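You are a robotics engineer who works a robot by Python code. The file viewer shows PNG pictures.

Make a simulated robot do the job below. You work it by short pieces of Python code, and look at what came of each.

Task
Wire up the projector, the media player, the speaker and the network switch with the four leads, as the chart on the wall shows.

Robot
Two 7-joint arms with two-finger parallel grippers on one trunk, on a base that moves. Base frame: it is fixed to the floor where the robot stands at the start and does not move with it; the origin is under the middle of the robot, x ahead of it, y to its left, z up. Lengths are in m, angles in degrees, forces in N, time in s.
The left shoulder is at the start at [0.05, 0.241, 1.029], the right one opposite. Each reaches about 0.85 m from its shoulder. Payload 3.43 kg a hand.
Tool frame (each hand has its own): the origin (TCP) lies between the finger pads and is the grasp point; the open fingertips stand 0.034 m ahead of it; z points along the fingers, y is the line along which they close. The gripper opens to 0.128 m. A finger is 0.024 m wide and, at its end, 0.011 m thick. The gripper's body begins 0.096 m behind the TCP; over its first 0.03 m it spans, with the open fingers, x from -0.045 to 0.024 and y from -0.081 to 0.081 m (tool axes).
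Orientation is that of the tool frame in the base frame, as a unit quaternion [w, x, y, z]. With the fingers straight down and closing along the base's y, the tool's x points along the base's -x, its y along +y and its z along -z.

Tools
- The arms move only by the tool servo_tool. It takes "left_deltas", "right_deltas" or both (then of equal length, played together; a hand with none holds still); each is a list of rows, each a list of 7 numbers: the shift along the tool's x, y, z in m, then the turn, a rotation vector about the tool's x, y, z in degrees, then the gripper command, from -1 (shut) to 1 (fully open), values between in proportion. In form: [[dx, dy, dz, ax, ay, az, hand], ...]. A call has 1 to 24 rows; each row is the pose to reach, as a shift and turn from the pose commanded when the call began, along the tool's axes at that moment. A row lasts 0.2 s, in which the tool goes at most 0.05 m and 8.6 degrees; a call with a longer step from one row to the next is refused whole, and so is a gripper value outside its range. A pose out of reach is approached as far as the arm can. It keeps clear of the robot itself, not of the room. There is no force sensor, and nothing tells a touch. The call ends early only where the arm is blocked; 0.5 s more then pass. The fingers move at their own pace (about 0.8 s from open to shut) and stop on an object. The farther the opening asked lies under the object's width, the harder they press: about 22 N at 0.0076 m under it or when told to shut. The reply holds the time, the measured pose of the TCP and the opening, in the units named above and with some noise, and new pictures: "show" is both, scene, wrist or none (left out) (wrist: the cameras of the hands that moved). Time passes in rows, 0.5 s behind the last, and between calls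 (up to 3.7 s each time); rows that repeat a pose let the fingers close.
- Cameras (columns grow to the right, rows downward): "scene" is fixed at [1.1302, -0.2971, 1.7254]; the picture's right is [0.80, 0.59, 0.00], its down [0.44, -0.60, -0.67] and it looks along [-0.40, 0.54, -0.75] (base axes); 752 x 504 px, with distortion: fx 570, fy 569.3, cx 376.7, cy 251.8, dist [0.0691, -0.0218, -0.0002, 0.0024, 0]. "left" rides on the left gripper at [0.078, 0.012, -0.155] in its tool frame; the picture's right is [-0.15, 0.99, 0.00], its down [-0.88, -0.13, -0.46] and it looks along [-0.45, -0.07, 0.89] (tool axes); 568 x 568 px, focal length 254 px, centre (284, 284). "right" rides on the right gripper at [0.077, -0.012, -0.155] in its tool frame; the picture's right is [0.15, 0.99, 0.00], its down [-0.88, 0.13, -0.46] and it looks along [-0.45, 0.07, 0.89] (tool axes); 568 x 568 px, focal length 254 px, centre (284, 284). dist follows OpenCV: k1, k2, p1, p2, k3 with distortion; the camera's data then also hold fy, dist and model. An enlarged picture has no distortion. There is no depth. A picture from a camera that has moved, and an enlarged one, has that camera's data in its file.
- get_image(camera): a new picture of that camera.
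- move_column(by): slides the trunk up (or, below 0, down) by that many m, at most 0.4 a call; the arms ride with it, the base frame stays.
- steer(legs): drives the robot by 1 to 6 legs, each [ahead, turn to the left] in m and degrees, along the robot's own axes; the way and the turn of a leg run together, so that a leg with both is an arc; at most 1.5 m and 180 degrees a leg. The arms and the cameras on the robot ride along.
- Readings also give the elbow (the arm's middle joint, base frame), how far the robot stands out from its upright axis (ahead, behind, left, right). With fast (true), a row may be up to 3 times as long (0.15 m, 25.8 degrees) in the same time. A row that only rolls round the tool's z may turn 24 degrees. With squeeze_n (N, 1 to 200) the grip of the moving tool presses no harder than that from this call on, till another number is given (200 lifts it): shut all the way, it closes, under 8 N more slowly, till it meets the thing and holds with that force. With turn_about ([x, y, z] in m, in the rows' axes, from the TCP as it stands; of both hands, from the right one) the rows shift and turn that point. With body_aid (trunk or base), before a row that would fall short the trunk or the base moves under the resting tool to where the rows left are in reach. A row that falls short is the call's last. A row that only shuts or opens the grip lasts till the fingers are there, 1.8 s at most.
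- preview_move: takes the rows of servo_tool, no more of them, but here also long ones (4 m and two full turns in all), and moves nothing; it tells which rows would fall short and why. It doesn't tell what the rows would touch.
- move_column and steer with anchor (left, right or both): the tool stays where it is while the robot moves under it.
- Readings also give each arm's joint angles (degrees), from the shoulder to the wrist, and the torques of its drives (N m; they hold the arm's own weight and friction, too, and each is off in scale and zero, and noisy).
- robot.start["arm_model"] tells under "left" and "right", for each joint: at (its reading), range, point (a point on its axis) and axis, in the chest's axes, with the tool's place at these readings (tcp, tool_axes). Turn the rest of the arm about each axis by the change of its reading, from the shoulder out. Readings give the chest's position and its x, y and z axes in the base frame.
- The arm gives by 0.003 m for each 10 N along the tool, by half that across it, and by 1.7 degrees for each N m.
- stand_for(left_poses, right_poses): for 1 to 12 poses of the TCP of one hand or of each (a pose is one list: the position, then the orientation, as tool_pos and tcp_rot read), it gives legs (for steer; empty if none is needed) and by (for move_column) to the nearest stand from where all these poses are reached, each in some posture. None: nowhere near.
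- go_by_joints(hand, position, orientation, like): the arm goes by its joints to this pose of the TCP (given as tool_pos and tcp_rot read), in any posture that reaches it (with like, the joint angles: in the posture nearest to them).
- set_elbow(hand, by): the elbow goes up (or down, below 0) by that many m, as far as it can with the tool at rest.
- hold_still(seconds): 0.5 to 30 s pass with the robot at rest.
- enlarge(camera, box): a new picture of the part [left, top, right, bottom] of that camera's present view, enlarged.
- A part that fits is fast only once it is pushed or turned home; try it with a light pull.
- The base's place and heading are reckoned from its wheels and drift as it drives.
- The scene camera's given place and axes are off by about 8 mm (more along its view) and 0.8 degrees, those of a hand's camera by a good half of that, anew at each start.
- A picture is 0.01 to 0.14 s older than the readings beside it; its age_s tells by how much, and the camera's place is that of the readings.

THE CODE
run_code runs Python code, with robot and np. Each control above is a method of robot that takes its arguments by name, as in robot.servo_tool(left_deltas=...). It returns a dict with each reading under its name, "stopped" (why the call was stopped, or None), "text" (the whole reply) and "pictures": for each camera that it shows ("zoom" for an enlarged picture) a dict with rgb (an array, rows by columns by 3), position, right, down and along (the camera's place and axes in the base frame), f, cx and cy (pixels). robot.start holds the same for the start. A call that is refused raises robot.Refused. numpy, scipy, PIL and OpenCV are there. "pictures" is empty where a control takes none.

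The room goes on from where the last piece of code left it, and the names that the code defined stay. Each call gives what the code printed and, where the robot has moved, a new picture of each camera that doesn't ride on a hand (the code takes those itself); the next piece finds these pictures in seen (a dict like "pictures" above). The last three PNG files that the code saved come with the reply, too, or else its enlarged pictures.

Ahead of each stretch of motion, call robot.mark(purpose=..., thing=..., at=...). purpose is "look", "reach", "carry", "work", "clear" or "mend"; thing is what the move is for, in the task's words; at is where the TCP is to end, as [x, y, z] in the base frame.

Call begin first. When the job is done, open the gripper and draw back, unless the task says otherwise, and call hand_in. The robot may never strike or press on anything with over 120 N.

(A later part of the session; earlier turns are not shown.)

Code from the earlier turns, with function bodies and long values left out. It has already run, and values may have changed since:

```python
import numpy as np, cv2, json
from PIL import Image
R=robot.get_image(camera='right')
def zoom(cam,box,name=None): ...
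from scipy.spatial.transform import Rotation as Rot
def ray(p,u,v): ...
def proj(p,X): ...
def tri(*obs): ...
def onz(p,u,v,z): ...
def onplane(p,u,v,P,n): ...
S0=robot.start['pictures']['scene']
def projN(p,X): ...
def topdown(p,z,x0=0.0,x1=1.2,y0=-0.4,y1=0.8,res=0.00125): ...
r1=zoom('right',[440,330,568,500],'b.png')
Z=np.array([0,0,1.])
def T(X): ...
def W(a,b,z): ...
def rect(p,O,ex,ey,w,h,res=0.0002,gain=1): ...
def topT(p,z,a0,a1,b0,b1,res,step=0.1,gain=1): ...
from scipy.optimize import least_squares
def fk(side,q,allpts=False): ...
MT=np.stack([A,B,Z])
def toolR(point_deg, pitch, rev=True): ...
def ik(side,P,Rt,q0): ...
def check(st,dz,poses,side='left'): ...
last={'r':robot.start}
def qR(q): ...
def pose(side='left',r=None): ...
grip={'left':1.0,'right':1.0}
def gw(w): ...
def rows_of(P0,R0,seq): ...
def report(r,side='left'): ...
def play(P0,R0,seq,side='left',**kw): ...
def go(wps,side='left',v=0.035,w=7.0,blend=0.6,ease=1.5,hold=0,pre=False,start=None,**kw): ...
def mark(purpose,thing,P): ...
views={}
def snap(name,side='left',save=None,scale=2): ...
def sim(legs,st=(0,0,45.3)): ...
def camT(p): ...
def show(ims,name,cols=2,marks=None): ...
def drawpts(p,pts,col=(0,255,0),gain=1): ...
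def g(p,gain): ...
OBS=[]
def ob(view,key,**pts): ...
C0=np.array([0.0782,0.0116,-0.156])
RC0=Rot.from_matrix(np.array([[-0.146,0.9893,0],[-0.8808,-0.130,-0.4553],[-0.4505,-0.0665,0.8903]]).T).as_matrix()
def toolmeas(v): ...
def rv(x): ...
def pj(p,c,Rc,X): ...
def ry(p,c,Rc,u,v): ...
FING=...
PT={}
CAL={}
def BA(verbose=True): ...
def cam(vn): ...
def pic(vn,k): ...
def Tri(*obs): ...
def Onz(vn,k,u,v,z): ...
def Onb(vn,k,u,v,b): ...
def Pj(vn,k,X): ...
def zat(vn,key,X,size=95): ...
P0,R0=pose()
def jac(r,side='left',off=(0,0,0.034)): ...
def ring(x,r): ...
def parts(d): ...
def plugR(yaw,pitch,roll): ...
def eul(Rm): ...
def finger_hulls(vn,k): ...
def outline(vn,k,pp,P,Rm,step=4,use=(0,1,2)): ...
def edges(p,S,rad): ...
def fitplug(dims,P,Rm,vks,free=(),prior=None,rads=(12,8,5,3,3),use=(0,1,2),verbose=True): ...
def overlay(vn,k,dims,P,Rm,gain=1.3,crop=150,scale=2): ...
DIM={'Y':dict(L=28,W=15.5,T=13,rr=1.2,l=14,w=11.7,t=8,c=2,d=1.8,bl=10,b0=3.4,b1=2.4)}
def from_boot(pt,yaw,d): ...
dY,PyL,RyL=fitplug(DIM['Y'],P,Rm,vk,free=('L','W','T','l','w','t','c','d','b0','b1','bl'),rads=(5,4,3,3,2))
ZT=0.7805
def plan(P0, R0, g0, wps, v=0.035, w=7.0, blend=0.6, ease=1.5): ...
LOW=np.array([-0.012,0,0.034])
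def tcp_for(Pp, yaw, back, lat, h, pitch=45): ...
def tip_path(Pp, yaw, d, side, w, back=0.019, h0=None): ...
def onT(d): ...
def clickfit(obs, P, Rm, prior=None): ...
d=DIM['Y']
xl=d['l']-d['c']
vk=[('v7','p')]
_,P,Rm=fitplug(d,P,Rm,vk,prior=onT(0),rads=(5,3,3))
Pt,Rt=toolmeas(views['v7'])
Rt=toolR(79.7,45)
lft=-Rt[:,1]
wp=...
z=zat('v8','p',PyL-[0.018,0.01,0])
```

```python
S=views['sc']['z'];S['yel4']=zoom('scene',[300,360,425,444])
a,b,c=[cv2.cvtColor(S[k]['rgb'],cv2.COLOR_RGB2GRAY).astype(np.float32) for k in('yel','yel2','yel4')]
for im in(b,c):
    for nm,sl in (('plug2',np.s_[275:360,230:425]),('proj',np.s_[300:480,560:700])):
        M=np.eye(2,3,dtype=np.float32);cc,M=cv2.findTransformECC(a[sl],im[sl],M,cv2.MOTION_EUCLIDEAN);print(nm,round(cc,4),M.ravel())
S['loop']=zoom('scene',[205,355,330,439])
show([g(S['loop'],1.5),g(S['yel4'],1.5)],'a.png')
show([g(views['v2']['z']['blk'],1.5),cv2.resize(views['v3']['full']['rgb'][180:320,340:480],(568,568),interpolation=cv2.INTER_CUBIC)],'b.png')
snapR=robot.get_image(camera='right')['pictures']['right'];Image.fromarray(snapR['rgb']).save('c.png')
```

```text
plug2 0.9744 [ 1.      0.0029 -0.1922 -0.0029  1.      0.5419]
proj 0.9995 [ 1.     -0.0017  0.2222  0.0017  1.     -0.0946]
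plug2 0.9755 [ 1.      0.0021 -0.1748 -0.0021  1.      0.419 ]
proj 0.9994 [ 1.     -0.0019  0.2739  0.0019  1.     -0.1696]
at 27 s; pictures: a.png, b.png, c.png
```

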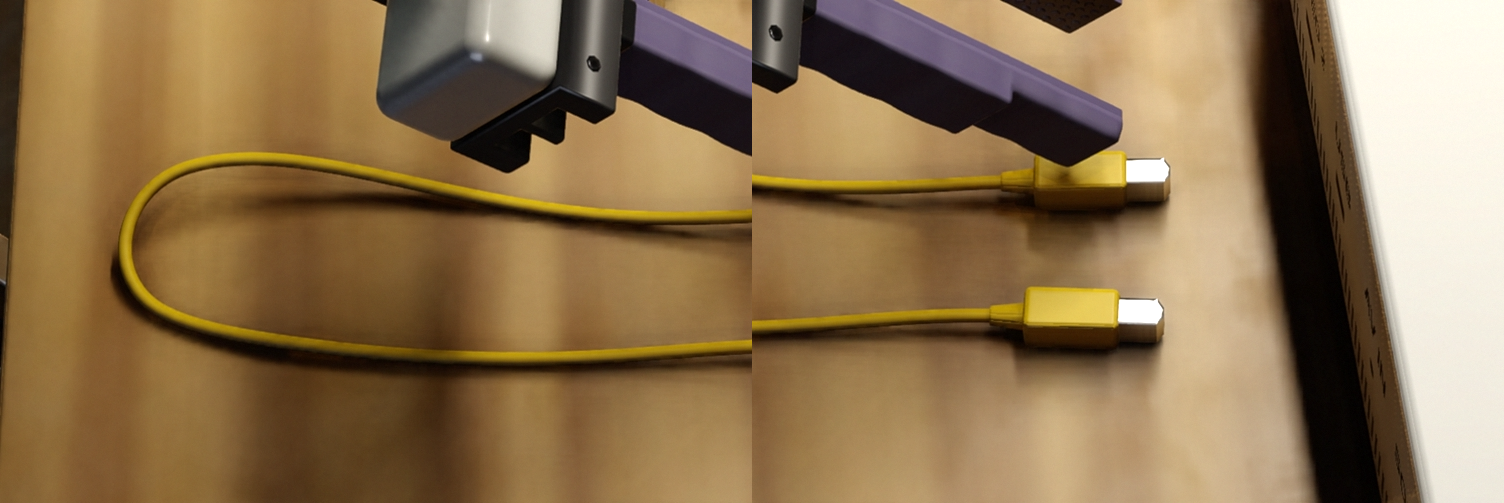

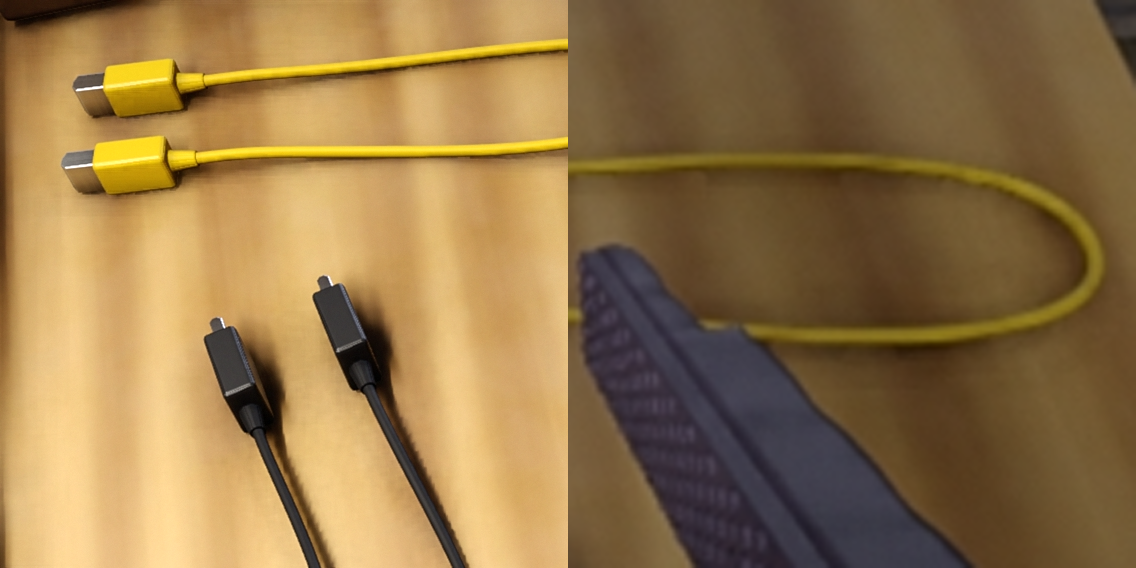

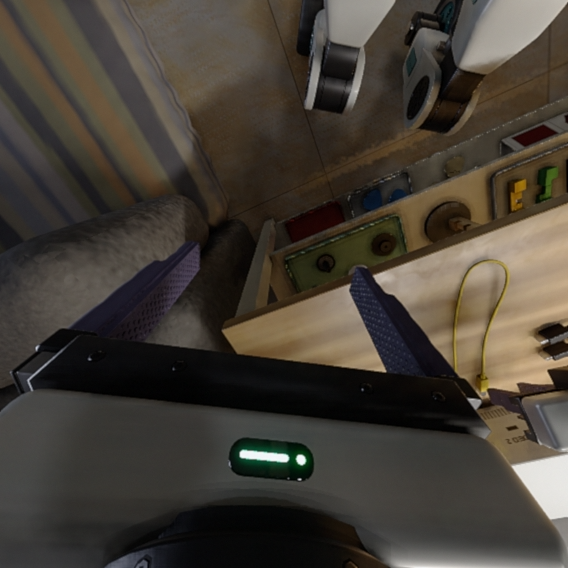

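```python
def HR(yaw,pitch,roll=0,up=0,rev=True): return plugR(yaw,up,roll)@toolR(0,pitch,rev)
def ikc(side,P,Rt,q0=None,r=None):
    r=r or last['r'];Rc=MT@np.array(r['chest axes']).T;c=T(r['chest position'])
    q0=np.array(r[side+'_joint angles'] if q0 is None else q0,float)
    q,e=ik(side,Rc.T@(np.array(P)-c),Rc.T@Rt,q0);pts=fk(side,q,True)[2]
    print(side,np.round(q).astype(int),'err',round(e,1),'elbow',np.round(Rc@pts[3]+c,2),'wrist',np.round(Rc@pts[5]+c,2));return q
def tip2tcp(X,Rt,depth=0.005,x=0): return np.array(X)-Rt@np.array([x,0,0.034-depth])
print(T(last['r']['chest position']),pose('right'))
for rev in(True,False):
    q=None if not rev else [90,46,-62,100,-78,100,30]
    for X,Rt in (([0.478,0.58,0.786],HR(80,20,0,0,rev)),([0.41,0.56,0.85],HR(75,20,45,0,rev)),([0.34,0.54,0.90],HR(70,20,90,0,rev))): q=ikc('right',tip2tcp(X,Rt),Rt,q)
print('black')
for rev in(True,False):
    q=None if not rev else [90,46,-62,100,-78,100,90]
    for X,Rt in (([0.325,0.59,0.786],HR(12,0,15,0,rev)),([0.33,0.55,0.90],HR(30,0,90,0,rev))): q=ikc('right',tip2tcp(X,Rt),Rt,q)
print('left')
for yaw in(70,50,30):
    Rt=HR(yaw,45);ikc('left',tip2tcp([0.355,0.58,0.90],Rt),Rt)
```

```text
[0.3116 0.0394 1.0301] (array([0.6935, 0.2563, 0.9352]), array([[-0.5377, -0.8431,  0.    ],
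       [-0.8431,  0.5377,  0.    ],
       [ 0.    ,  0.    , -1.    ]]))
right [  90  -11  -90   61 -105   78   51] err 0.0 elbow [0.64 0.25 1.03] wrist [0.46 0.49 1.04]
right [ 87  11 -87  85 -87  45  62] err 0.0 elbow [0.74 0.19 1.01] wrist [0.56 0.43 1.03]
right [ 68  16 -88  96   7   3 -28] err 0.0 elbow [0.75 0.15 0.92] wrist [0.54 0.37 0.9 ]
right [  91  -11  -91   61 -104   77 -129] err 0.0 elbow [0.64 0.25 1.04] wrist [0.46 0.49 1.04]
right [  87   11  -87   85  -87   45 -118] err 0.0 elbow [0.74 0.19 1.01] wrist [0.56 0.43 1.03]
right [  56   15  -74   96  -78   12 -133] err 0.0 elbow [0.73 0.14 0.87] wrist [0.54 0.37 0.9 ]
black
right [ 91 -23 -90  55 -98  73 124] err 40.5 elbow [0.57 0.26 1.04] wrist [0.37 0.49 1.04]
right [  24   -4  -53  106 -159   33   89] err 0.0 elbow [0.59 0.09 0.75] wrist [0.46 0.32 0.9 ]
right [ 91 -23 -90  55 -98  73 -56] err 40.5 elbow [0.57 0.26 1.04] wrist [0.37 0.49 1.04]
right [  26   -3  -54  106 -160   32  -88] err 0.0 elbow [0.59 0.09 0.76] wrist [0.46 0.32 0.9 ]
left
left [ 115   60 -103  138 -120   87   91] err 0.0 elbow [0.   0.48 1.1 ] wrist [0.29 0.4  1.09]
left [ 109   76  -96  139 -116   70   61] err 0.0 elbow [-0.06  0.45  1.06] wrist [0.23 0.44 1.09]
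left [107  84 -94 132 -98  56  25] err 0.0 elbow [-0.1   0.42  1.04] wrist [0.19 0.49 1.09]
at 27 s; pictures: none, as the robot has not moved
```

```python
def fake(a0,b0,h,dz=0):
    r=dict(last['r']);r['chest position']=MT.T@np.array([a0,b0,1.03+dz]);r['chest axes']=(MT.T@rv([0,0,np.radians(h)])).T;return r
for st in((0.32,0.08,85),(0.32,0.08,92)):
    fr=fake(*st);print('=====',st)
    for nm,rev,q0,L_ in (('yel',False,None,[([0.478,0.58,0.786],(80,10,0)),([0.42,0.57,0.85],(75,10,45)),([0.36,0.55,0.90],(70,10,90))]),
        ('yel',True,[90,46,-62,100,-78,100,30],[([0.478,0.58,0.786],(80,10,0)),([0.42,0.57,0.85],(75,10,45)),([0.36,0.55,0.90],(70,10,90))]),
        ('blk',False,None,[([0.325,0.59,0.786],(12,0,15)),([0.33,0.55,0.90],(50,0,90))]),
        ('red',False,None,[([0.06,0.58,0.786],(-8,-20,25)),([0.25,0.55,0.90],(50,-10,90))])):
        q=q0;print(nm,rev)
        for X,e in L_: Rt=HR(*e,0,rev);q=ikc('right',tip2tcp(X,Rt),Rt,q,fr)
    for X,yaw in(([0.375,0.59,0.90],70),([0.36,0.58,0.90],50),([0.107,0.685,0.828],90),([0.523,0.685,0.828],90)):
        Rt=HR(yaw,45);ikc('left',tip2tcp(X,Rt),Rt,None,fr)
```

```text
===== (0.32, 0.08, 85)
yel False
right [  94   30  -92   96  -96   87 -108] err 0.0 elbow [0.72 0.37 1.05] wrist [0.47 0.53 1.05]
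right [  87   54  -85  113  -85   47 -109] err 0.0 elbow [0.82 0.29 1.02] wrist [0.59 0.48 1.03]
right [  36   52  -52  121  -68   12 -142] err 0.0 elbow [0.81 0.22 0.87] wrist [0.59 0.42 0.9 ]
yel True
right [ 93  30 -91  96 -97  87  72] err 0.0 elbow [0.72 0.37 1.05] wrist [0.47 0.53 1.05]
right [ 87  54 -85 113 -84  47  71] err 0.0 elbow [0.82 0.29 1.02] wrist [0.59 0.48 1.03]
right [ 63  58 -85 121  57   8 -78] err 0.0 elbow [0.83 0.25 0.95] wrist [0.59 0.42 0.9 ]
blk False
right [  93    9  -91   87 -100   82  -28] err 0.0 elbow [0.62 0.41 1.05] wrist [0.34 0.52 1.04]
right [  19   35  -38  128 -139   24  -88] err 0.0 elbow [0.74 0.19 0.79] wrist [0.53 0.38 0.9 ]
red False
right [  86  -23  -90   64 -119   68    0] err 17.0 elbow [0.45 0.4  1.01] wrist [0.16 0.46 1.01]
right [  34   30  -53  119 -131   21  -91] err 0.0 elbow [0.72 0.26 0.81] wrist [0.48 0.42 0.9 ]
left [ 114   21 -102  117 -118   72   90] err 0.0 elbow [0.02 0.43 1.15] wrist [0.31 0.41 1.09]
left [ 109   36  -98  122 -115   58   63] err 0.0 elbow [-0.06  0.41  1.11] wrist [0.24 0.44 1.09]
left [  99   58 -104  118 -132   67   77] err 0.0 elbow [-0.15  0.35  1.05] wrist [0.11 0.5  1.02]
left [  96  -21 -103   55 -122   76   88] err 0.0 elbow [0.24 0.42 1.06] wrist [0.52 0.5  1.02]
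===== (0.32, 0.08, 92)
yel False
right [  93   40  -91  104  -97   88 -104] err 0.0 elbow [0.74 0.39 1.04] wrist [0.47 0.53 1.05]
right [  86   65  -85  120  -86   47 -106] err 0.0 elbow [0.83 0.3  1.02] wrist [0.59 0.48 1.03]
right [  65   69  -90  127 -102  -13  -99] err 0.0 elbow [0.84 0.27 0.98] wrist [0.59 0.42 0.9 ]
yel True
right [ 93  40 -90 104 -97  88  76] err 0.0 elbow [0.74 0.39 1.04] wrist [0.47 0.53 1.05]
right [ 86  65 -85 120 -86  47  74] err 0.0 elbow [0.83 0.3  1.02] wrist [0.59 0.48 1.03]
right [  66   69  -91  127 -102  -14   81] err 0.0 elbow [0.84 0.27 0.98] wrist [0.59 0.42 0.9 ]
blk False
right [  93   19  -92   95 -101   83  -23] err 0.0 elbow [0.63 0.44 1.05] wrist [0.34 0.52 1.04]
right [   7   37  -26  134 -139   26  -90] err 0.0 elbow [0.74 0.19 0.78] wrist [0.53 0.38 0.9 ]
red False
right [  88  -18  -92   66 -117   70    5] err 0.0 elbow [0.43 0.42 1.02] wrist [0.14 0.46 1.01]
right [  24   33  -42  125 -135   24  -91] err 0.0 elbow [0.71 0.26 0.79] wrist [0.48 0.42 0.9 ]
left [ 113   13 -100  111 -117   69   86] err 0.0 elbow [0.02 0.4  1.14] wrist [0.31 0.41 1.09]
left [ 108   27  -98  116 -113   55   59] err 0.0 elbow [-0.06  0.39  1.12] wrist [0.24 0.44 1.09]
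left [ 100   47 -105  111 -131   63   76] err 0.0 elbow [-0.14  0.34  1.06] wrist [0.11 0.5  1.02]
left [  87  -23  -90   56 -137   78   81] err 23.0 elbow [0.21 0.4  1.02] wrist [0.49 0.49 1.01]
at 27 s; pictures: none, as the robot has not moved
```

```python
mark('clear','yellow plug',[0.44,0.555,0.90])
go([([0.456,0.59,0.865],toolR(78,45),None),([0.44,0.555,0.90],toolR(60,45),None)],v=0.025)
mark('reach','yellow lead',[0.22,0.60,0.90])
r=robot.steer(legs=[[0.04,25]]);last['r']=r;print(r['stopped'],T(r['chest position']),r['robot x, y, heading']);report(r);report(r,'right')
snap('v9');snap('r0','right');show([views['v9']['full'],views['r0']['full']],'a.png')
```

```text
t 29.1 stopped None P [0.4396 0.553  0.8985] z [ 0.3612  0.6058 -0.7089] y [ 0.863  -0.5052  0.008 ] w 0.0341 q [120.9, 43.9, -115.6, 129.0, -121.5, 71.8, 94.9] elbow [0.0754 0.4923 1.1398]
None [0.3251 0.0755 1.028 ] [0.2811, -0.1776, 37.4]
t 30.9 stopped None P [0.2198 0.5943 0.8983] z [ 0.0616  0.7033 -0.7082] y [ 0.9967 -0.0805  0.0067] w 0.0341 q [120.9, 44.0, -115.6, 128.9, -121.5, 71.9, 94.8] elbow [-0.082   0.3824  1.1426]
t 30.9 stopped None P [0.5769 0.4367 0.9355] z [-0.0009 -0.0018 -1.    ] y [-0.9922  0.1243  0.0006] w 0.1279 q [90.6, 46.0, -62.7, 113.0, -77.9, 115.2, -110.2] elbow [0.8103 0.2959 1.0379]
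at 31 s; pictures: scene, a.png
```

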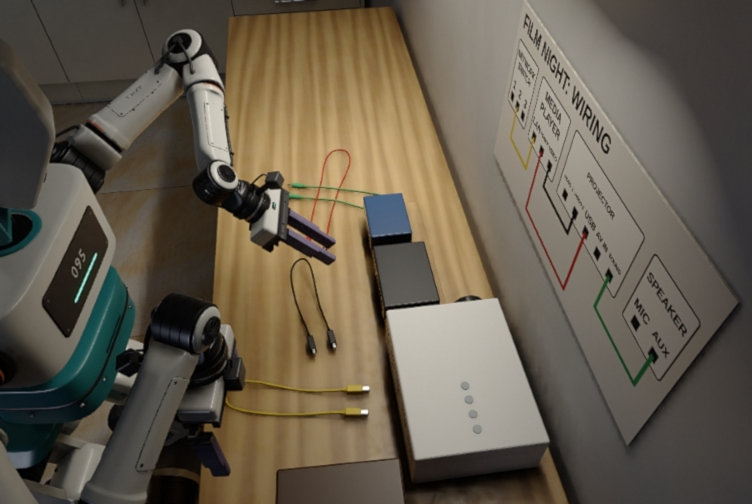

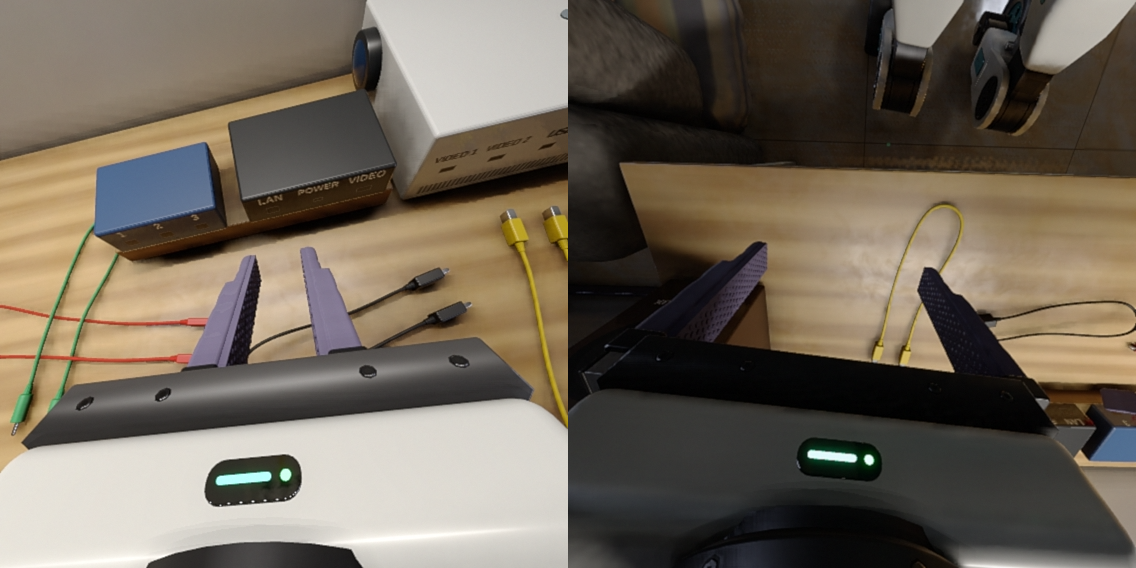

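```python
for k,X in (('sw',[0.107,0.704,0.828]),('pl',[0.277,0.704,0.828]),('pf',[0.47,0.704,0.828]),('yel',[0.505,0.63,0.787]),('blk',[0.37,0.58,0.79]),('red',[0.09,0.595,0.788]),('grn',[-0.075,0.555,0.786])): zat('v9',k,X,size=95 if k not in('pl','pf') else 125)
V=views['v9']['z'];show([g(V['sw'],2),g(V['pl'],2),g(V['pf'],1.3),V['yel'],V['blk'],V['red']],'a.png',cols=3)
VR=views['r0']['z'];VR['f1']=zoom('right',[150,215,245,310]);VR['f2']=zoom('right',[320,235,415,330]);VR['yel']=zoom('right',[275,290,370,385]);VR['blk']=zoom('right',[380,275,475,370]);VR['tc']=zoom('right',[10,115,105,210]);VR['spk']=zoom('right',[70,255,210,395])
show([g(VR[k],1.6) for k in('f1','f2','yel','blk','tc','spk')],'b.png',cols=3)
for n in('r0',):
    P,Rm=pose('right',views[n]['r']);c,Rc=camT(views[n]['full']);print(Rm.T@(c-P),(Rm.T@Rc).T.ravel())
```

```text
[ 0.0774 -0.0131 -0.1543] [ 0.1463  0.9892 -0.0014 -0.8808  0.1296 -0.4554 -0.4504  0.0678  0.8903]
at 31 s; pictures: a.png, b.png
```

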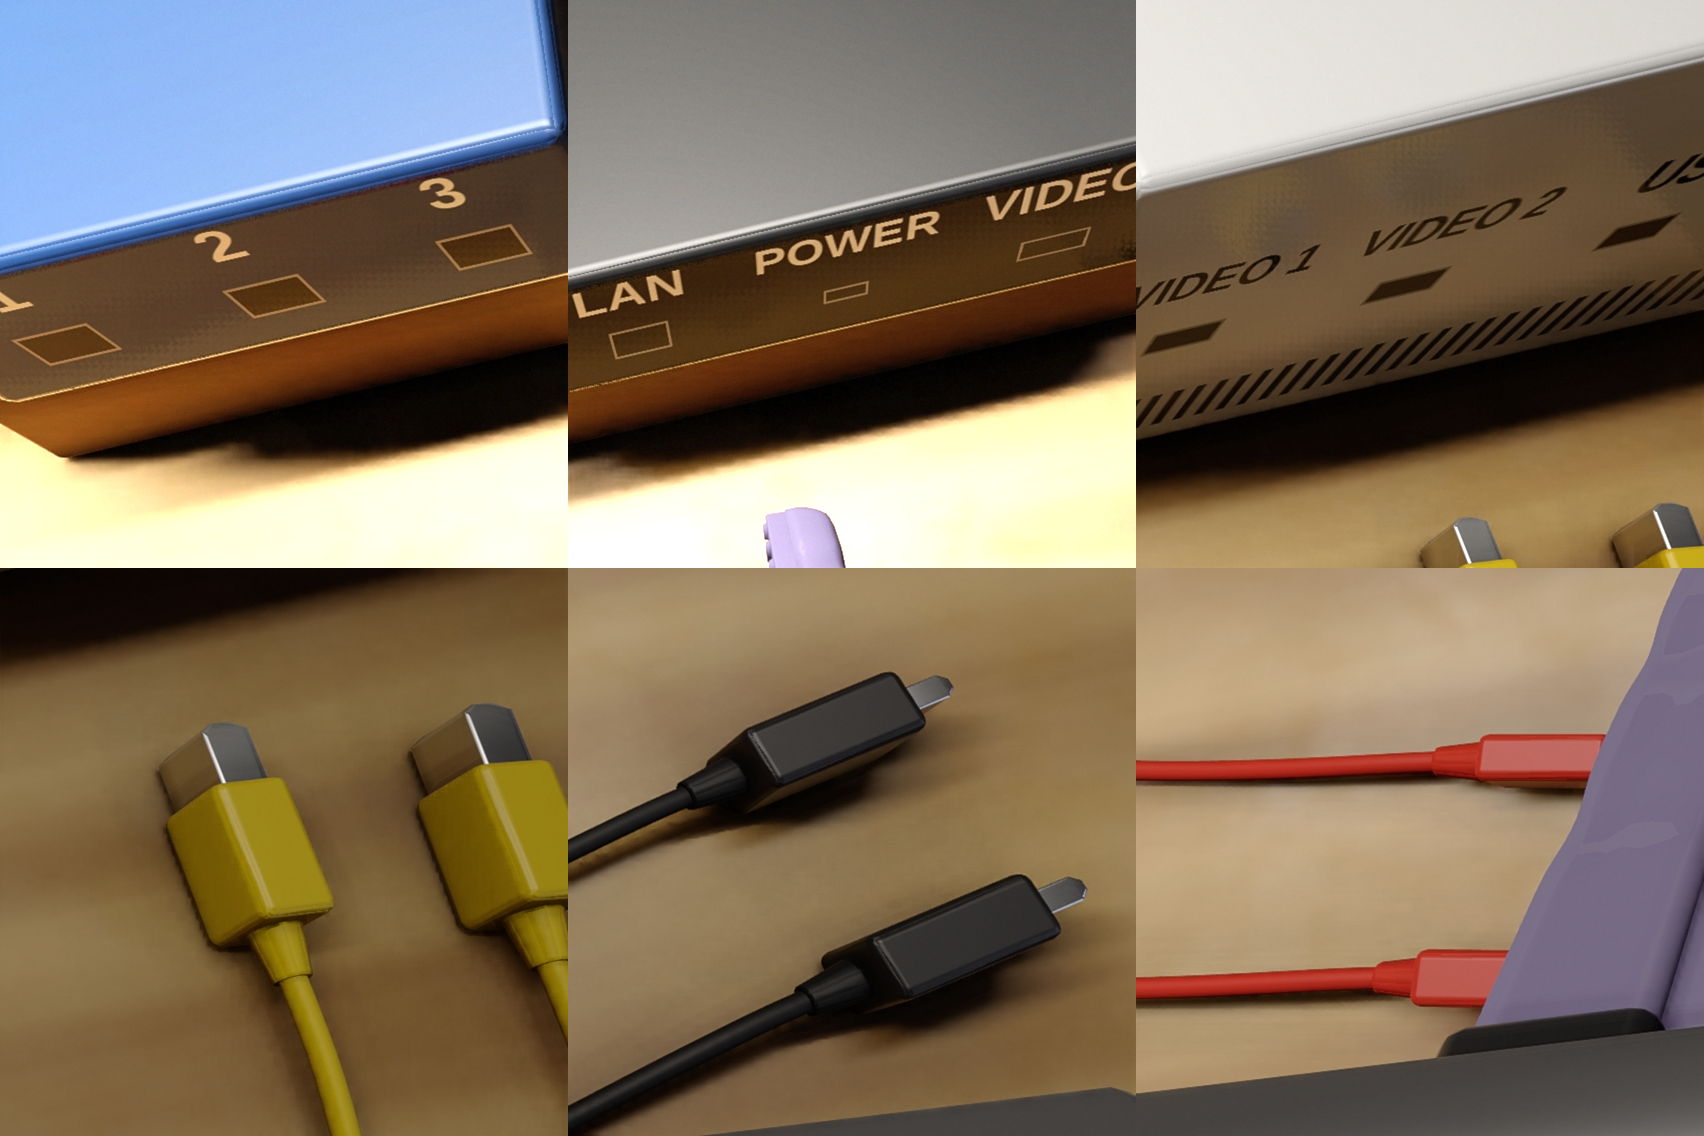

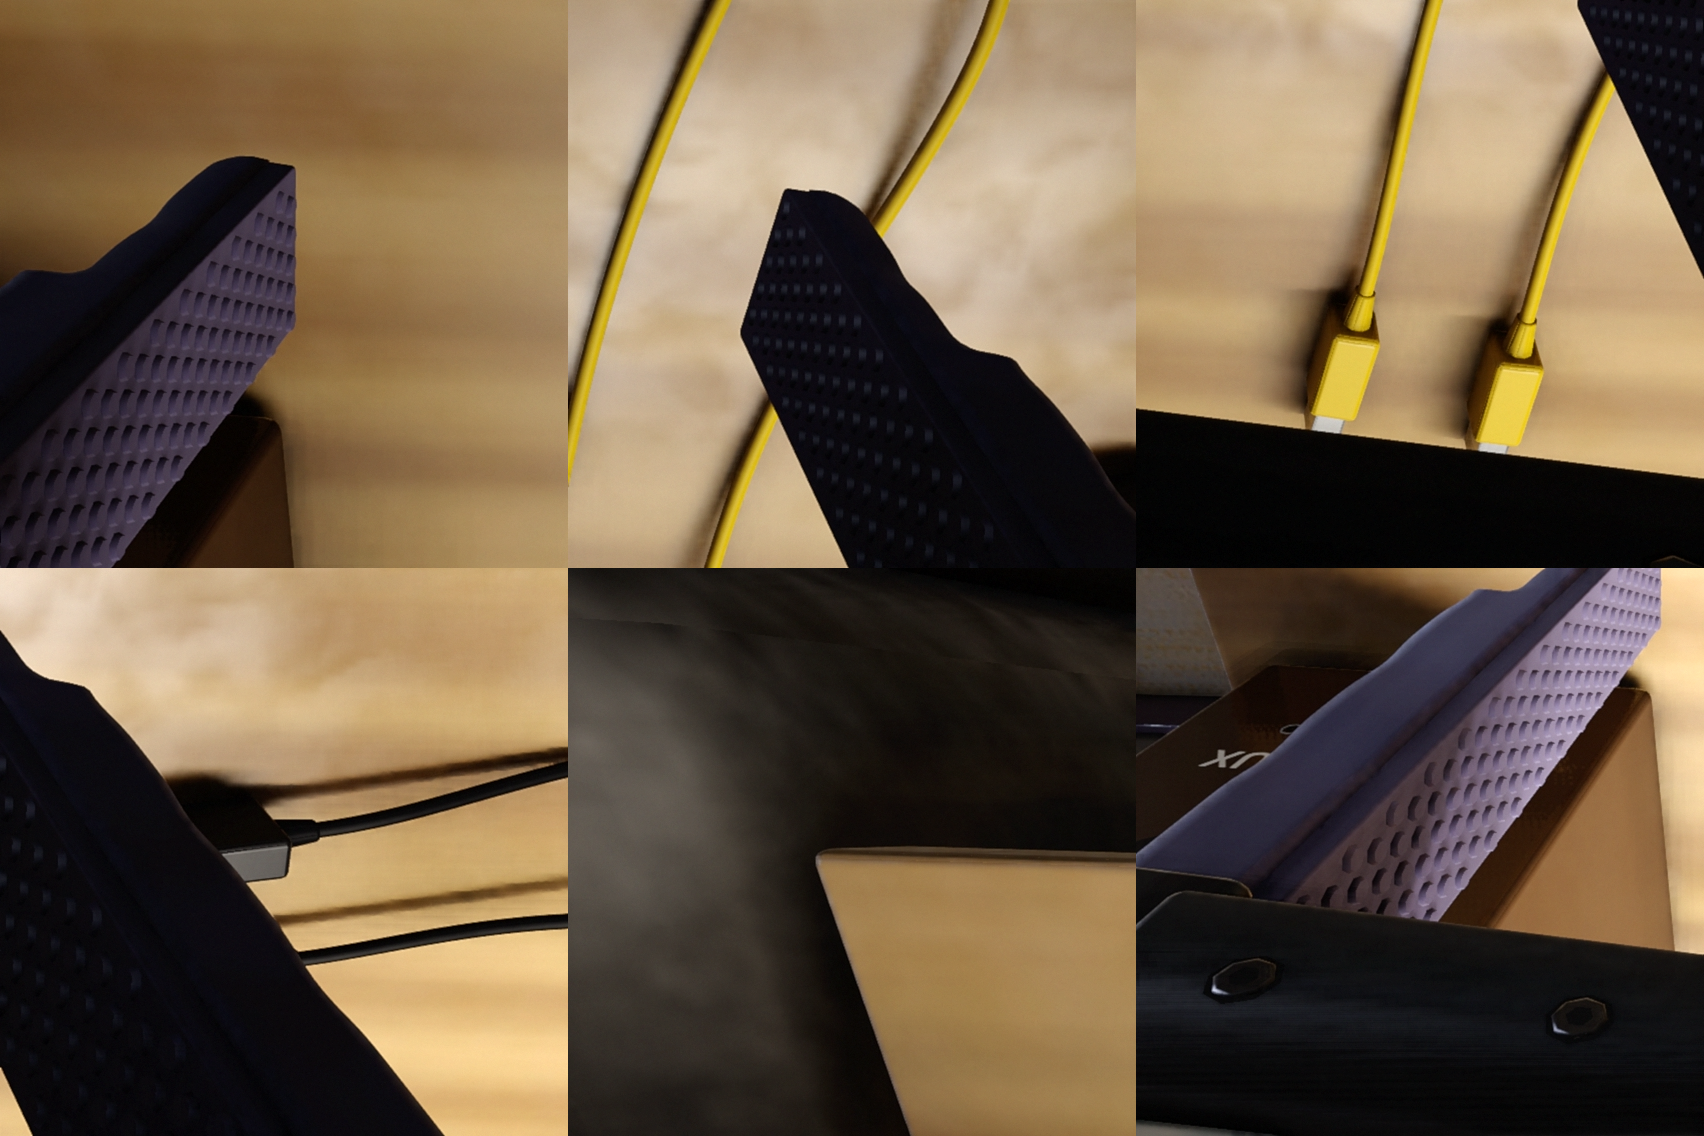

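```python
views['rs']={'full':R0,'r':robot.start,'side':'right','z':{'r1':r1}}
views['rs']['full']=R['pictures']['right']
for v in views: views[v]['stand']=0 if v in('v0','v1','rs') else 2 if v in('v9','r0') else 1
STAND=[2];DR={0:np.zeros(3),1:np.zeros(3),2:np.zeros(3)}
ob('v9','sw',S1=(66.5,345),S2=(274,296),S3=(484,247));ob('v9','pl',LAN=(72.5,340),POW=(278,293),VID=(485,244));ob('v9','pf',V1=(48,337),V2=(272,285),USB=(502,231))
ob('v9','yel',yL2=(295,408));ob('v9','blk',k2=(118,227),k1=(236,433));ob('v9','red',rC=(299,194),rA=(238,409))
ob('r0','yel',yR=(231,295),yL2=(391,320));ob('r0','blk',k1=(318,262));ob('r0','tc',TC=(249,285));ob('sc','yel4',yL2=(249,184));ob('sc','yel',yL=(246,190),yR=(239,315))
ob('rs','r1',LAN=(538,379),POW=(434,411));ob('v6','btn',B1=(59,54))
NOM={'left':(C0,RC0),'right':(np.array([0.0771,-0.0122,-0.1547]),Rot.from_matrix(np.array([[0.1463,0.9892,-0.0012],[-0.8808,0.1296,-0.4556],[-0.4505,0.0677,0.8902]]).T).as_matrix())}
FINGS={'left':('v2',FING),'right':('r0',[('f1',(294,166),(0.012,-0.0645,0.034)),('f1',(295,326),(-0.012,-0.0645,0.034)),('f2',(217,190),(0.012,0.0645,0.034)),('f2',(173,332),(-0.012,0.0645,0.034))])}
def rawpose(side,r): return MT@np.array(r[side+'_tool_pos']),MT@qR(r[side+'_tcp_rot'])
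def drift(d,P,Rm): Rz=rv([0,0,d[2]]);return Rz@P+[d[0],d[1],0],Rz@Rm
def rawmeas(v):
    side=v['side'];P,Rm=rawpose(side,v['r']);c,Rc=camT(v['full']);R2=Rot.from_matrix(Rc@NOM[side][1].T).as_matrix();P2=c-R2@NOM[side][0]
    return (P+P2)/2,Rot.from_matrix(np.array([Rm,R2])).mean().as_matrix()
def toolmeas(v): return drift(DR[v['stand']],*rawmeas(v))
def pose(side='left',r=None): return drift(DR[STAND[0]],*rawpose(side,r or last['r']))
EXT={}
def BA(verbose=True):
    vs=sorted({o[0] for o in OBS}-{'sc'});names=sorted({o[2] for o in OBS});names=[n for n in names if len({o[0] for o in OBS if o[2]==n})>1]
    tm={v:rawmeas(views[v]) for v in vs};sc=camT(S0);sts=[s for s in sorted(DR) if s!=1];o1=21+3*len(sts);o2=o1+6*len(vs)
    def unpack(x):
        ext={s:(NOM[s][0]+x[6*i:6*i+3],NOM[s][1]@rv(x[6*i+3:6*i+6])) for i,s in enumerate(('left','right'))}
        cams={'sc':(sc[0]+x[12:15],rv(x[15:18])@sc[1])};tools={};dr={1:np.zeros(3),**{s:x[21+3*i:24+3*i] for i,s in enumerate(sts)}}
        for i,v in enumerate(vs):
            d=x[o1+6*i:o1+6*i+6];P,Rm=drift(dr[views[v]['stand']],tm[v][0]+d[:3],rv(d[3:])@tm[v][1]);c,Rc=ext[views[v]['side']]
            cams[v]=(P+Rm@c,Rm@Rc);tools[v]=(P,Rm)
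        return ext,dr,cams,tools,dict(zip(names,x[o2:].reshape(-1,3)))
    ob_=[o for o in OBS if o[2] in names]
    def f(x):
        ext,dr,cams,tools,pts=unpack(x);r=[]
        for v,k,n,uv in ob_: r+=list((pj(views[v]['z'][k],*cams[v],pts[n])-uv)/1.0)
        for s,(vn,F) in FINGS.items():
            for k,uv,X in F: r+=list((pj(views[vn]['z'][k],*ext[s],np.array(X)*[1+x[18],1+x[19],1]+[0,0,x[20]])-uv)/2)
        r+=list(x[0:12]/(([0.004]*3+[0.008]*3)*2))+list(x[12:15]/0.012)+list(x[15:18]/0.02)+list(x[18:21]/[0.04,0.008,0.0005])+list(x[21:o1]/0.03)
        r+=list(x[o1:o2]/(([0.0005]*3+[0.0014]*3)*len(vs)))
        return np.array(r)
    x0=np.zeros(o2+3*len(names));_,_,cams,_,_=unpack(x0)
    for j,n in enumerate(names):
        Am=np.zeros((3,3));b=np.zeros(3)
        for v,k,m,uv in ob_:
            if m==n: o,d=ry(views[v]['z'][k],*cams[v],*uv);M=np.eye(3)-np.outer(d,d);Am+=M;b+=M@o
        x0[o2+3*j:][:3]=PT.get(n,np.linalg.solve(Am,b))
    s=least_squares(f,x0,x_scale=0.001);s=least_squares(f,s.x,x_scale=0.001,loss='soft_l1',f_scale=1.5)
    ext,dr,cams,tools,pts=unpack(s.x);sd=np.sqrt(np.diag(np.linalg.inv(s.jac.T@s.jac)))
    CAL.update(c=ext['left'][0],Rc=ext['left'][1],cams=cams,tools=tools);PT.update(pts);EXT.update(ext);DR.update(dr)
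    print('cost',s.cost,len(s.fun)-len(s.x),'\nL',s.x[:6],'+-',sd[:6],'\nR',s.x[6:12],'+-',sd[6:12],'\nscene',s.x[12:18],'fing',s.x[18:21],'drift',dr)
    for i,(v,k,n,uv) in enumerate(ob_):
        e=s.fun[2*i:2*i+2]
        if np.abs(e).max()>2.2: print('  big',v,k,n,np.round(e,1))
    if verbose:
        for j,n in enumerate(names): print(n,pts[n],sd[o2+3*j:][:3])
        for i,v in enumerate(vs): print(v,s.x[o1+6*i:o1+6*i+6])
def cam(vn):
    if vn in CAL['cams']: return CAL['cams'][vn]
    if views[vn]['side']=='scene': return CAL['cams']['sc']
    P,Rm=toolmeas(views[vn]);c,Rc=EXT[views[vn]['side']];return P+Rm@c,Rm@Rc
def snap(name,side='left',save=None,scale=2):
    p=robot.get_image(camera=side)['pictures'][side];views[name]={'full':p,'r':last['r'],'side':side,'z':{},'stand':STAND[0]}
    if save: Image.fromarray(p['rgb']).resize((568*scale,568*scale),Image.LANCZOS).save(save)
    return p
BA()
```

```text
cost 44.64552793428517 145 
L [ 0.0014  0.0028 -0.0003 -0.0036  0.0013  0.0076] +- [0.0005 0.0003 0.001  0.0011 0.001  0.0012] 
R [ 0.0065  0.0049 -0.0083  0.0075  0.0018 -0.0095] +- [0.0009 0.0006 0.0012 0.0034 0.0025 0.0017] 
scene [-0.0101  0.0115 -0.0043 -0.0042  0.009   0.0044] fing [-0.0238  0.0077 -0.0002] drift {1: array([0., 0., 0.]), 0: array([-0.0011, -0.0081,  0.0159]), 2: array([ 0.0012,  0.0019, -0.0038])}
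  big v2 pf V1 [-0.3 -2.6]
AV [0.5758 0.7038 0.8283] [0.0006 0.0005 0.0011]
B1 [0.553  0.8095 0.8804] [0.0006 0.0006 0.0011]
B2 [0.5781 0.8094 0.8803] [0.0006 0.0006 0.0011]
B3 [0.603  0.8094 0.8803] [0.0007 0.0006 0.0011]
B4 [0.628  0.8094 0.8802] [0.0007 0.0006 0.0011]
LAN [0.2277 0.7039 0.8284] [0.0006 0.0005 0.0011]
POW [0.2777 0.7043 0.8278] [0.0005 0.0004 0.0011]
S1 [0.0676 0.7038 0.8281] [0.0006 0.0006 0.0011]
S2 [0.1079 0.7038 0.8284] [0.0006 0.0006 0.0011]
S3 [0.148  0.7038 0.8284] [0.0006 0.0006 0.0011]
SND [0.628  0.7041 0.8282] [0.0008 0.0006 0.0012]
TC [0.8414 0.3659 0.7785] [0.0016 0.0009 0.0016]
USB [0.5228 0.7039 0.8284] [0.0005 0.0005 0.0011]
V1 [0.4179 0.7038 0.8285] [0.0005 0.0004 0.0011]
V2 [0.4699 0.7039 0.8284] [0.0005 0.0004 0.0011]
VID [0.3279 0.7041 0.8281] [0.0005 0.0004 0.0011]
g1 [-0.0449  0.5689  0.7863] [0.0007 0.0007 0.0012]
g1t [-0.0602  0.5188  0.7869] [0.0008 0.0007 0.0012]
g2 [-0.084   0.581   0.7862] [0.0008 0.0008 0.0012]
g2t [-0.0984  0.5306  0.7867] [0.0008 0.0008 0.0012]
k1 [0.3552 0.5568 0.7915] [0.0005 0.0004 0.0011]
k2 [0.3483 0.5962 0.7918] [0.0005 0.0004 0.0011]
rA [0.0826 0.5758 0.7895] [0.0006 0.0006 0.0011]
rC [0.0957 0.6139 0.7874] [0.0006 0.0006 0.0011]
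yL [0.4854 0.6075 0.7878] [0.0005 0.0004 0.0011]
yL2 [0.483  0.6089 0.7877] [0.0005 0.0004 0.0011]
yR [0.525  0.6013 0.788 ] [0.0005 0.0004 0.0011]
r0 [ 0.0003  0.0001  0.0002  0.     -0.     -0.0002]
rs [-0.     -0.     -0.     -0.0002 -0.      0.0002]
v0 [-0.     -0.0006 -0.0002 -0.0005  0.0004  0.001 ]
v1 [ 0.0001  0.0006  0.      0.0026 -0.0001  0.0003]
v2 [ 0.     -0.0001 -0.0002 -0.0001  0.0003 -0.    ]
v3 [-0.     -0.     -0.0004 -0.0004 -0.0001  0.0001]
v4 [-0.0003  0.0001 -0.      0.      0.0001 -0.    ]
v6 [ 0.0004  0.      0.0002  0.0003 -0.0011 -0.0007]
v9 [-0.0003 -0.0001  0.0005 -0.0007  0.0008 -0.0005]
at 31 s; pictures: none, as the robot has not moved
```

```python
ZT=0.7802
def curve(vA,kA,ptsA,vB,kB,ptsB):
    out=[];Bp=np.array(ptsB,float)
    for uv in ptsA:
        best=None
        for z in np.arange(0.78,0.90,0.0002):
            X=Onz(vA,kA,*uv,z);q=Pj(vB,kB,X);e=Bp[1:]-Bp[:-1];t=np.clip(((q-Bp[:-1])*e).sum(1)/(e*e).sum(1),0,1);dd=np.linalg.norm(Bp[:-1]+t[:,None]*e-q,axis=1).min()
            if best is None or dd<best[0]: best=(dd,X)
        out.append(best[1]);print(best[1],round(best[0],1))
    return np.array(out)
C=curve('r0','yel',[(391,320),(401,272),(411,232),(424,190),(441,146),(474,88)],'v9','yel',[(295,408),(310,450),(328,500),(345,568),(375,700),(400,900)])
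def mark(purpose,thing,P):
    d=DR[STAND[0]];X=rv([0,0,-d[2]])@(np.array(P)-[d[0],d[1],0]);robot.mark(purpose=purpose,thing=thing,at=[float(x) for x in MT.T@X])
Rg=HR(84,8,0,0,False);Xg=np.array([0.4785,0.577,0.786])
Pg=tip2tcp(Xg,Rg,0.004)
mark('reach','yellow lead',Pg)
go([(Pg+[0.02,-0.04,0.07],Rg,gw(0.022)),(Pg+[0,-0.003,0.025],Rg,None,0.02)],side='right')
snap('r1','right');zat('r1','p',[0.483,0.605,0.787]);zat('r1','q',[0.505,0.62,0.787]);zat('r1','blk',[0.37,0.58,0.79]);zat('r1','pf',[0.495,0.704,0.828])
VR=views['r1']['z'];show([views['r1']['full'],g(VR['p'],1.3),g(VR['q'],1.3),g(VR['blk'],1.3)],'a.png')
```

```text
[0.4829 0.6087 0.7878] 0.1
[0.4819 0.5943 0.7864] 0.0
[0.4806 0.5828 0.785 ] 0.5
[0.4786 0.5709 0.7836] 0.4
[0.4759 0.5583 0.7826] 0.7
[0.4702 0.5416 0.7824] 0.0
t 33.1 stopped None P [0.4789 0.5697 0.8413] z [ 0.0159  0.1405 -0.99  ] y [-0.9947  0.103  -0.0014] w 0.0215 q [91.2, 24.8, -83.5, 91.4, -96.1, 93.6, -115.5] elbow [0.7203 0.3674 1.0376]
at 33 s; pictures: scene, a.png
```

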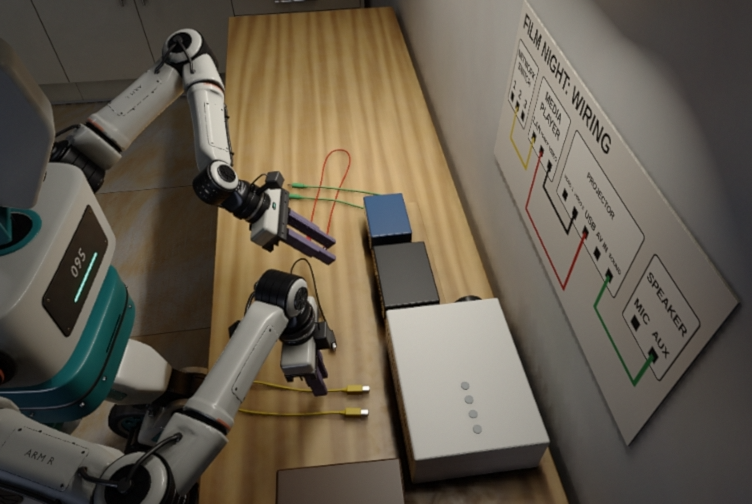

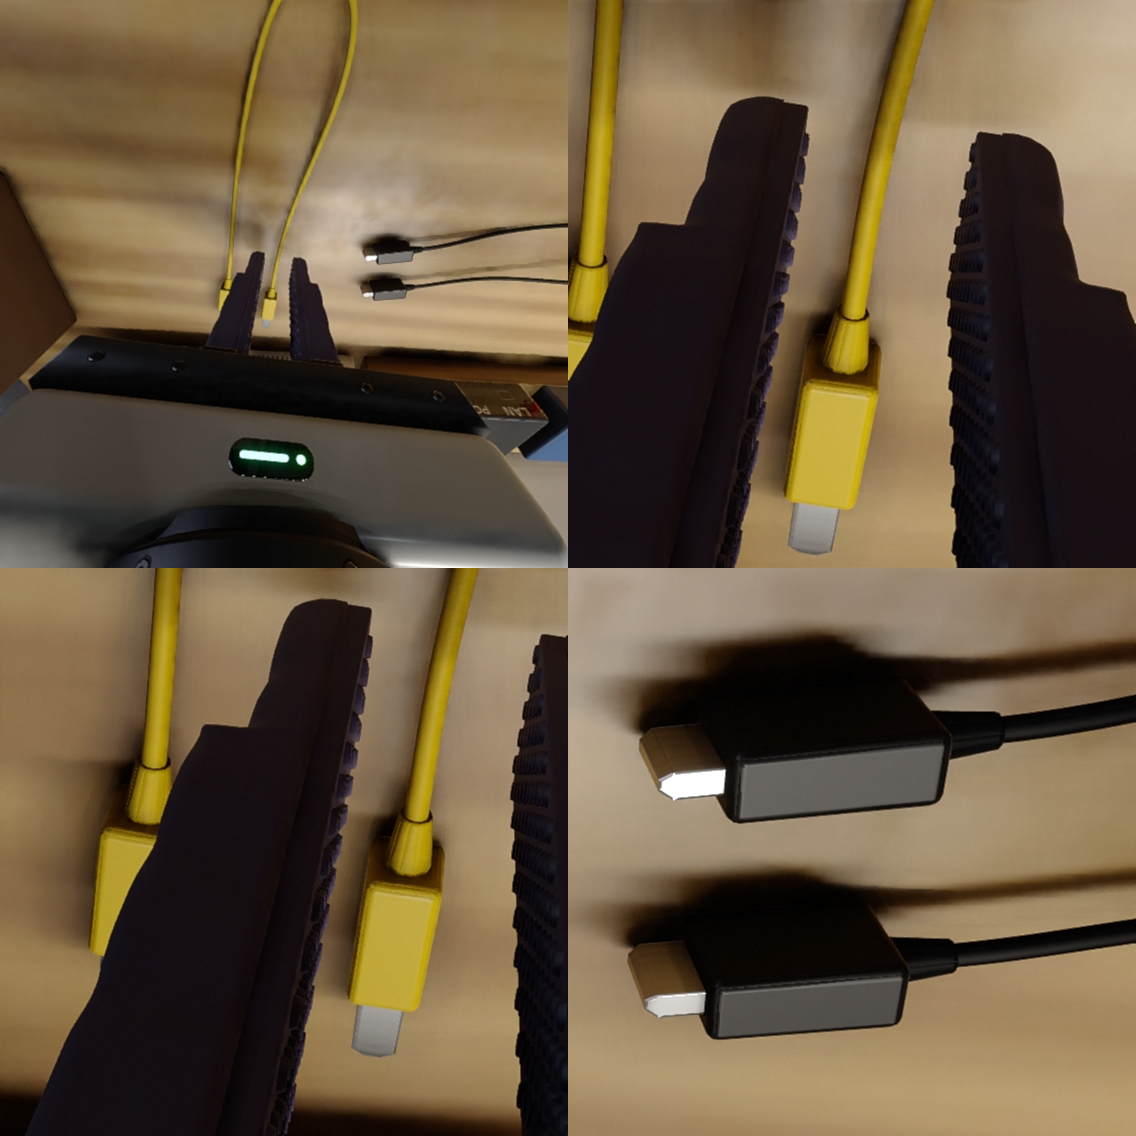

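```python
zat('r1','lan',[0.2277,0.704,0.828]);show([g(VR['lan'],2)],'b.png',cols=1)
ob('r1','p',yL2=(286,317));ob('r1','q',yR=(155,197));ob('r1','blk',k1=(432,163),k2=(385,388))
BA(False);print(CAL['tools']['r1'][0],PT['yL2'],PT['yR'])
Rg=HR(81,6,0,0,False);Xg=np.array([0.4796,0.577,ZT+0.0003+0.012*np.sin(np.radians(6))])
Pg=tip2tcp(Xg,Rg,0.0)
mark('reach','yellow lead',Pg)
r=go([(Pg,Rg,None,0.009)],side='right',start=CAL['tools']['r1'],ease=1)
print(Pg)
snap('r2','right');zat('r2','p',[0.481,0.595,0.786]);show([g(views['r2']['z']['p'],1.3)],'a.png',cols=1)
```

```text
cost 49.36869575973766 153 
L [ 0.0016  0.0029 -0.0007 -0.0033  0.0013  0.0074] +- [0.0005 0.0003 0.001  0.0011 0.001  0.0012] 
R [ 0.0068  0.0048 -0.0089  0.0076  0.0019 -0.0091] +- [0.0009 0.0006 0.0012 0.0032 0.0025 0.0015] 
scene [-0.0105  0.0133 -0.0038 -0.006   0.0088  0.0045] fing [-0.0209  0.0106 -0.0002] drift {1: array([0., 0., 0.]), 0: array([-0.0011, -0.0082,  0.0159]), 2: array([ 0.0009,  0.0017, -0.0037])}
  big v2 pf V1 [-0.3 -2.6]
[0.4777 0.5693 0.8413] [0.4826 0.6089 0.7884] [0.525  0.6012 0.7885]
t 34.4 stopped None P [0.4795 0.573  0.8154] z [ 0.0183  0.1027 -0.9945] y [-0.9884  0.152  -0.0025] w 0.0215 q [88.8, 23.9, -84.7, 88.5, -96.7, 92.3, -114.3] elbow [0.7157 0.3714 1.0261]
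[0.479  0.5735 0.8156]
at 34 s; pictures: scene, b.png, a.png
```

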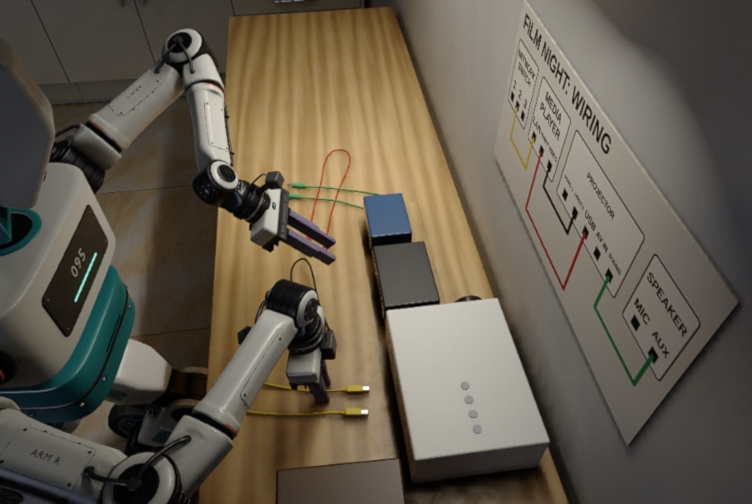

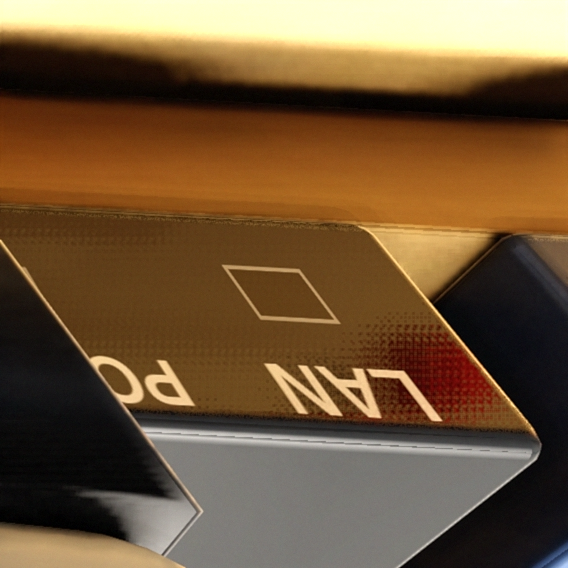

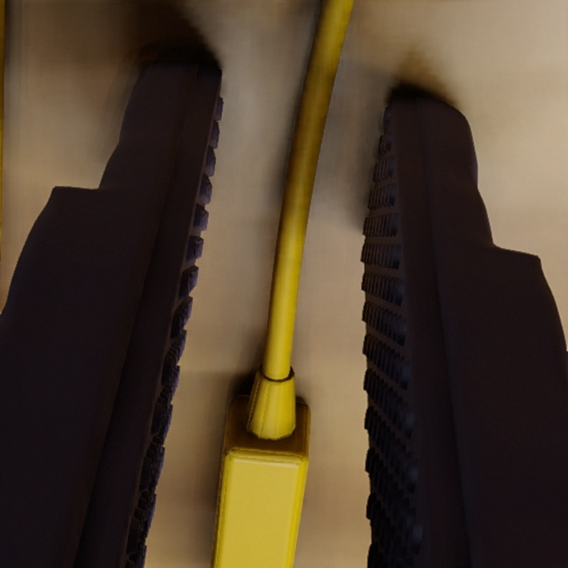

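```python
ob('r1','lan',LAN=(280,294));ZT=0.7805
CMD={}
def play2(starts,seqs,**kw):
    n=max(len(s) for s in seqs.values());seqs={k:s+[s[-1]]*(n-len(s)) for k,s in seqs.items()};starts=dict(starts);i=0
    k=int(np.ceil(n/np.ceil(n/24)))
    while i<n:
        r=robot.servo_tool(**{s+'_deltas':rows_of(*starts[s],q[i:i+k]) for s,q in seqs.items()},**kw);last['r']=r
        for s,q in seqs.items(): starts[s]=q[i:i+k][-1][:2];grip[s]=q[i:i+k][-1][2];CMD[s]=starts[s]
        i+=k
        if r['stopped']: print(r['text']);break
    for s in seqs: report(r,s)
    return r
def pre2(starts,seqs):
    n=max(len(s) for s in seqs.values());seqs={k:s+[s[-1]]*(n-len(s)) for k,s in seqs.items()};k=int(np.ceil(n/24))
    t=robot.preview_move(**{s+'_deltas':rows_of(*starts[s],q[::-1][::k][::-1]) for s,q in seqs.items()})['text'];print(n,'rows:',t);return 'every row is in reach' in t
def graspI(Pp,Rp,d,pitch=45,back=0.019,below=0.0005):
    # left TCP that takes the flat plug (front centre Pp, axes Rp with z up) by its narrow sides
    Rt=Rp@toolR(0,pitch);X=Pp+Rp@np.array([-back,0,-d['T']/2000-below]);return X-Rt@LOW,Rt
stR=toolmeas(views['r2']);stL=CAL['tools']['v9']
Xh=np.array([0.325,0.535,0.875]);Rh=HR(80,6,70,4,False)
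sR=[(stR[0],stR[1],-1)]+plan(*stR,-1,[(stR[0]+[0,-0.003,0.022],stR[1],None,0.012),(tip2tcp([0.42,0.555,0.845],HR(80,6,30,2,False),0.003),HR(80,6,30,2,False),None,0.025),(tip2tcp(Xh,Rh,0.003),Rh,None,0.025)])
Rp=plugR(80,0,-20);Pp=Xh+Rp[:,0]*0.069
Pi,Ri=graspI(Pp,Rp,DIM['Y']);Pw=Pi+Rp[:,2]*0.045+Rp[:,0]*0.005
sL=[(*stL,grip['left'])]*6+plan(*stL,grip['left'],[(Pw+[-0.02,0,0.01],Ri,gw(0.03)),(Pw,Ri,None,0.015)],v=0.02,w=5)
if pre2({'left':stL,'right':stR},{'left':sL,'right':sR}):
    mark('carry','yellow lead',tip2tcp(Xh,Rh,0.003))
    r=play2({'left':stL,'right':stR},{'left':sL,'right':sR})
    snap('v10');snap('r3','right');zat('v10','p',Pp-Rp[:,0]*0.02);views['sc']['z']['h']=None
    u,v=proj(S0,MT.T@Pp);views['sc']['z']['h']=zoom('scene',[u-62,v-42,u+63,v+42],'b.png')
    show([views['v10']['full'],views['v10']['z']['p'],views['r3']['full']],'a.png',cols=3)
```

```text
15 rows: every row is in reach
t 38.3 stopped None P [0.3077 0.5783 0.9409] z [ 0.3626  0.6556 -0.6623] y [ 0.9249 -0.1663  0.3418] w 0.0302 q [118.7, 42.6, -106.3, 127.8, -118.7, 60.9, 103.0] elbow [-0.0769  0.3914  1.1423]
t 38.3 stopped None P [0.3529 0.5272 0.8872] z [-0.8993  0.2915 -0.326 ] y [-0.3421 -0.0046  0.9397] w 0.0033 q [56.2, 42.7, -61.7, 113.2, -82.5, 35.9, -125.9] elbow [0.7931 0.2736 0.9046]
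at 38 s; pictures: scene, b.png, a.png
```

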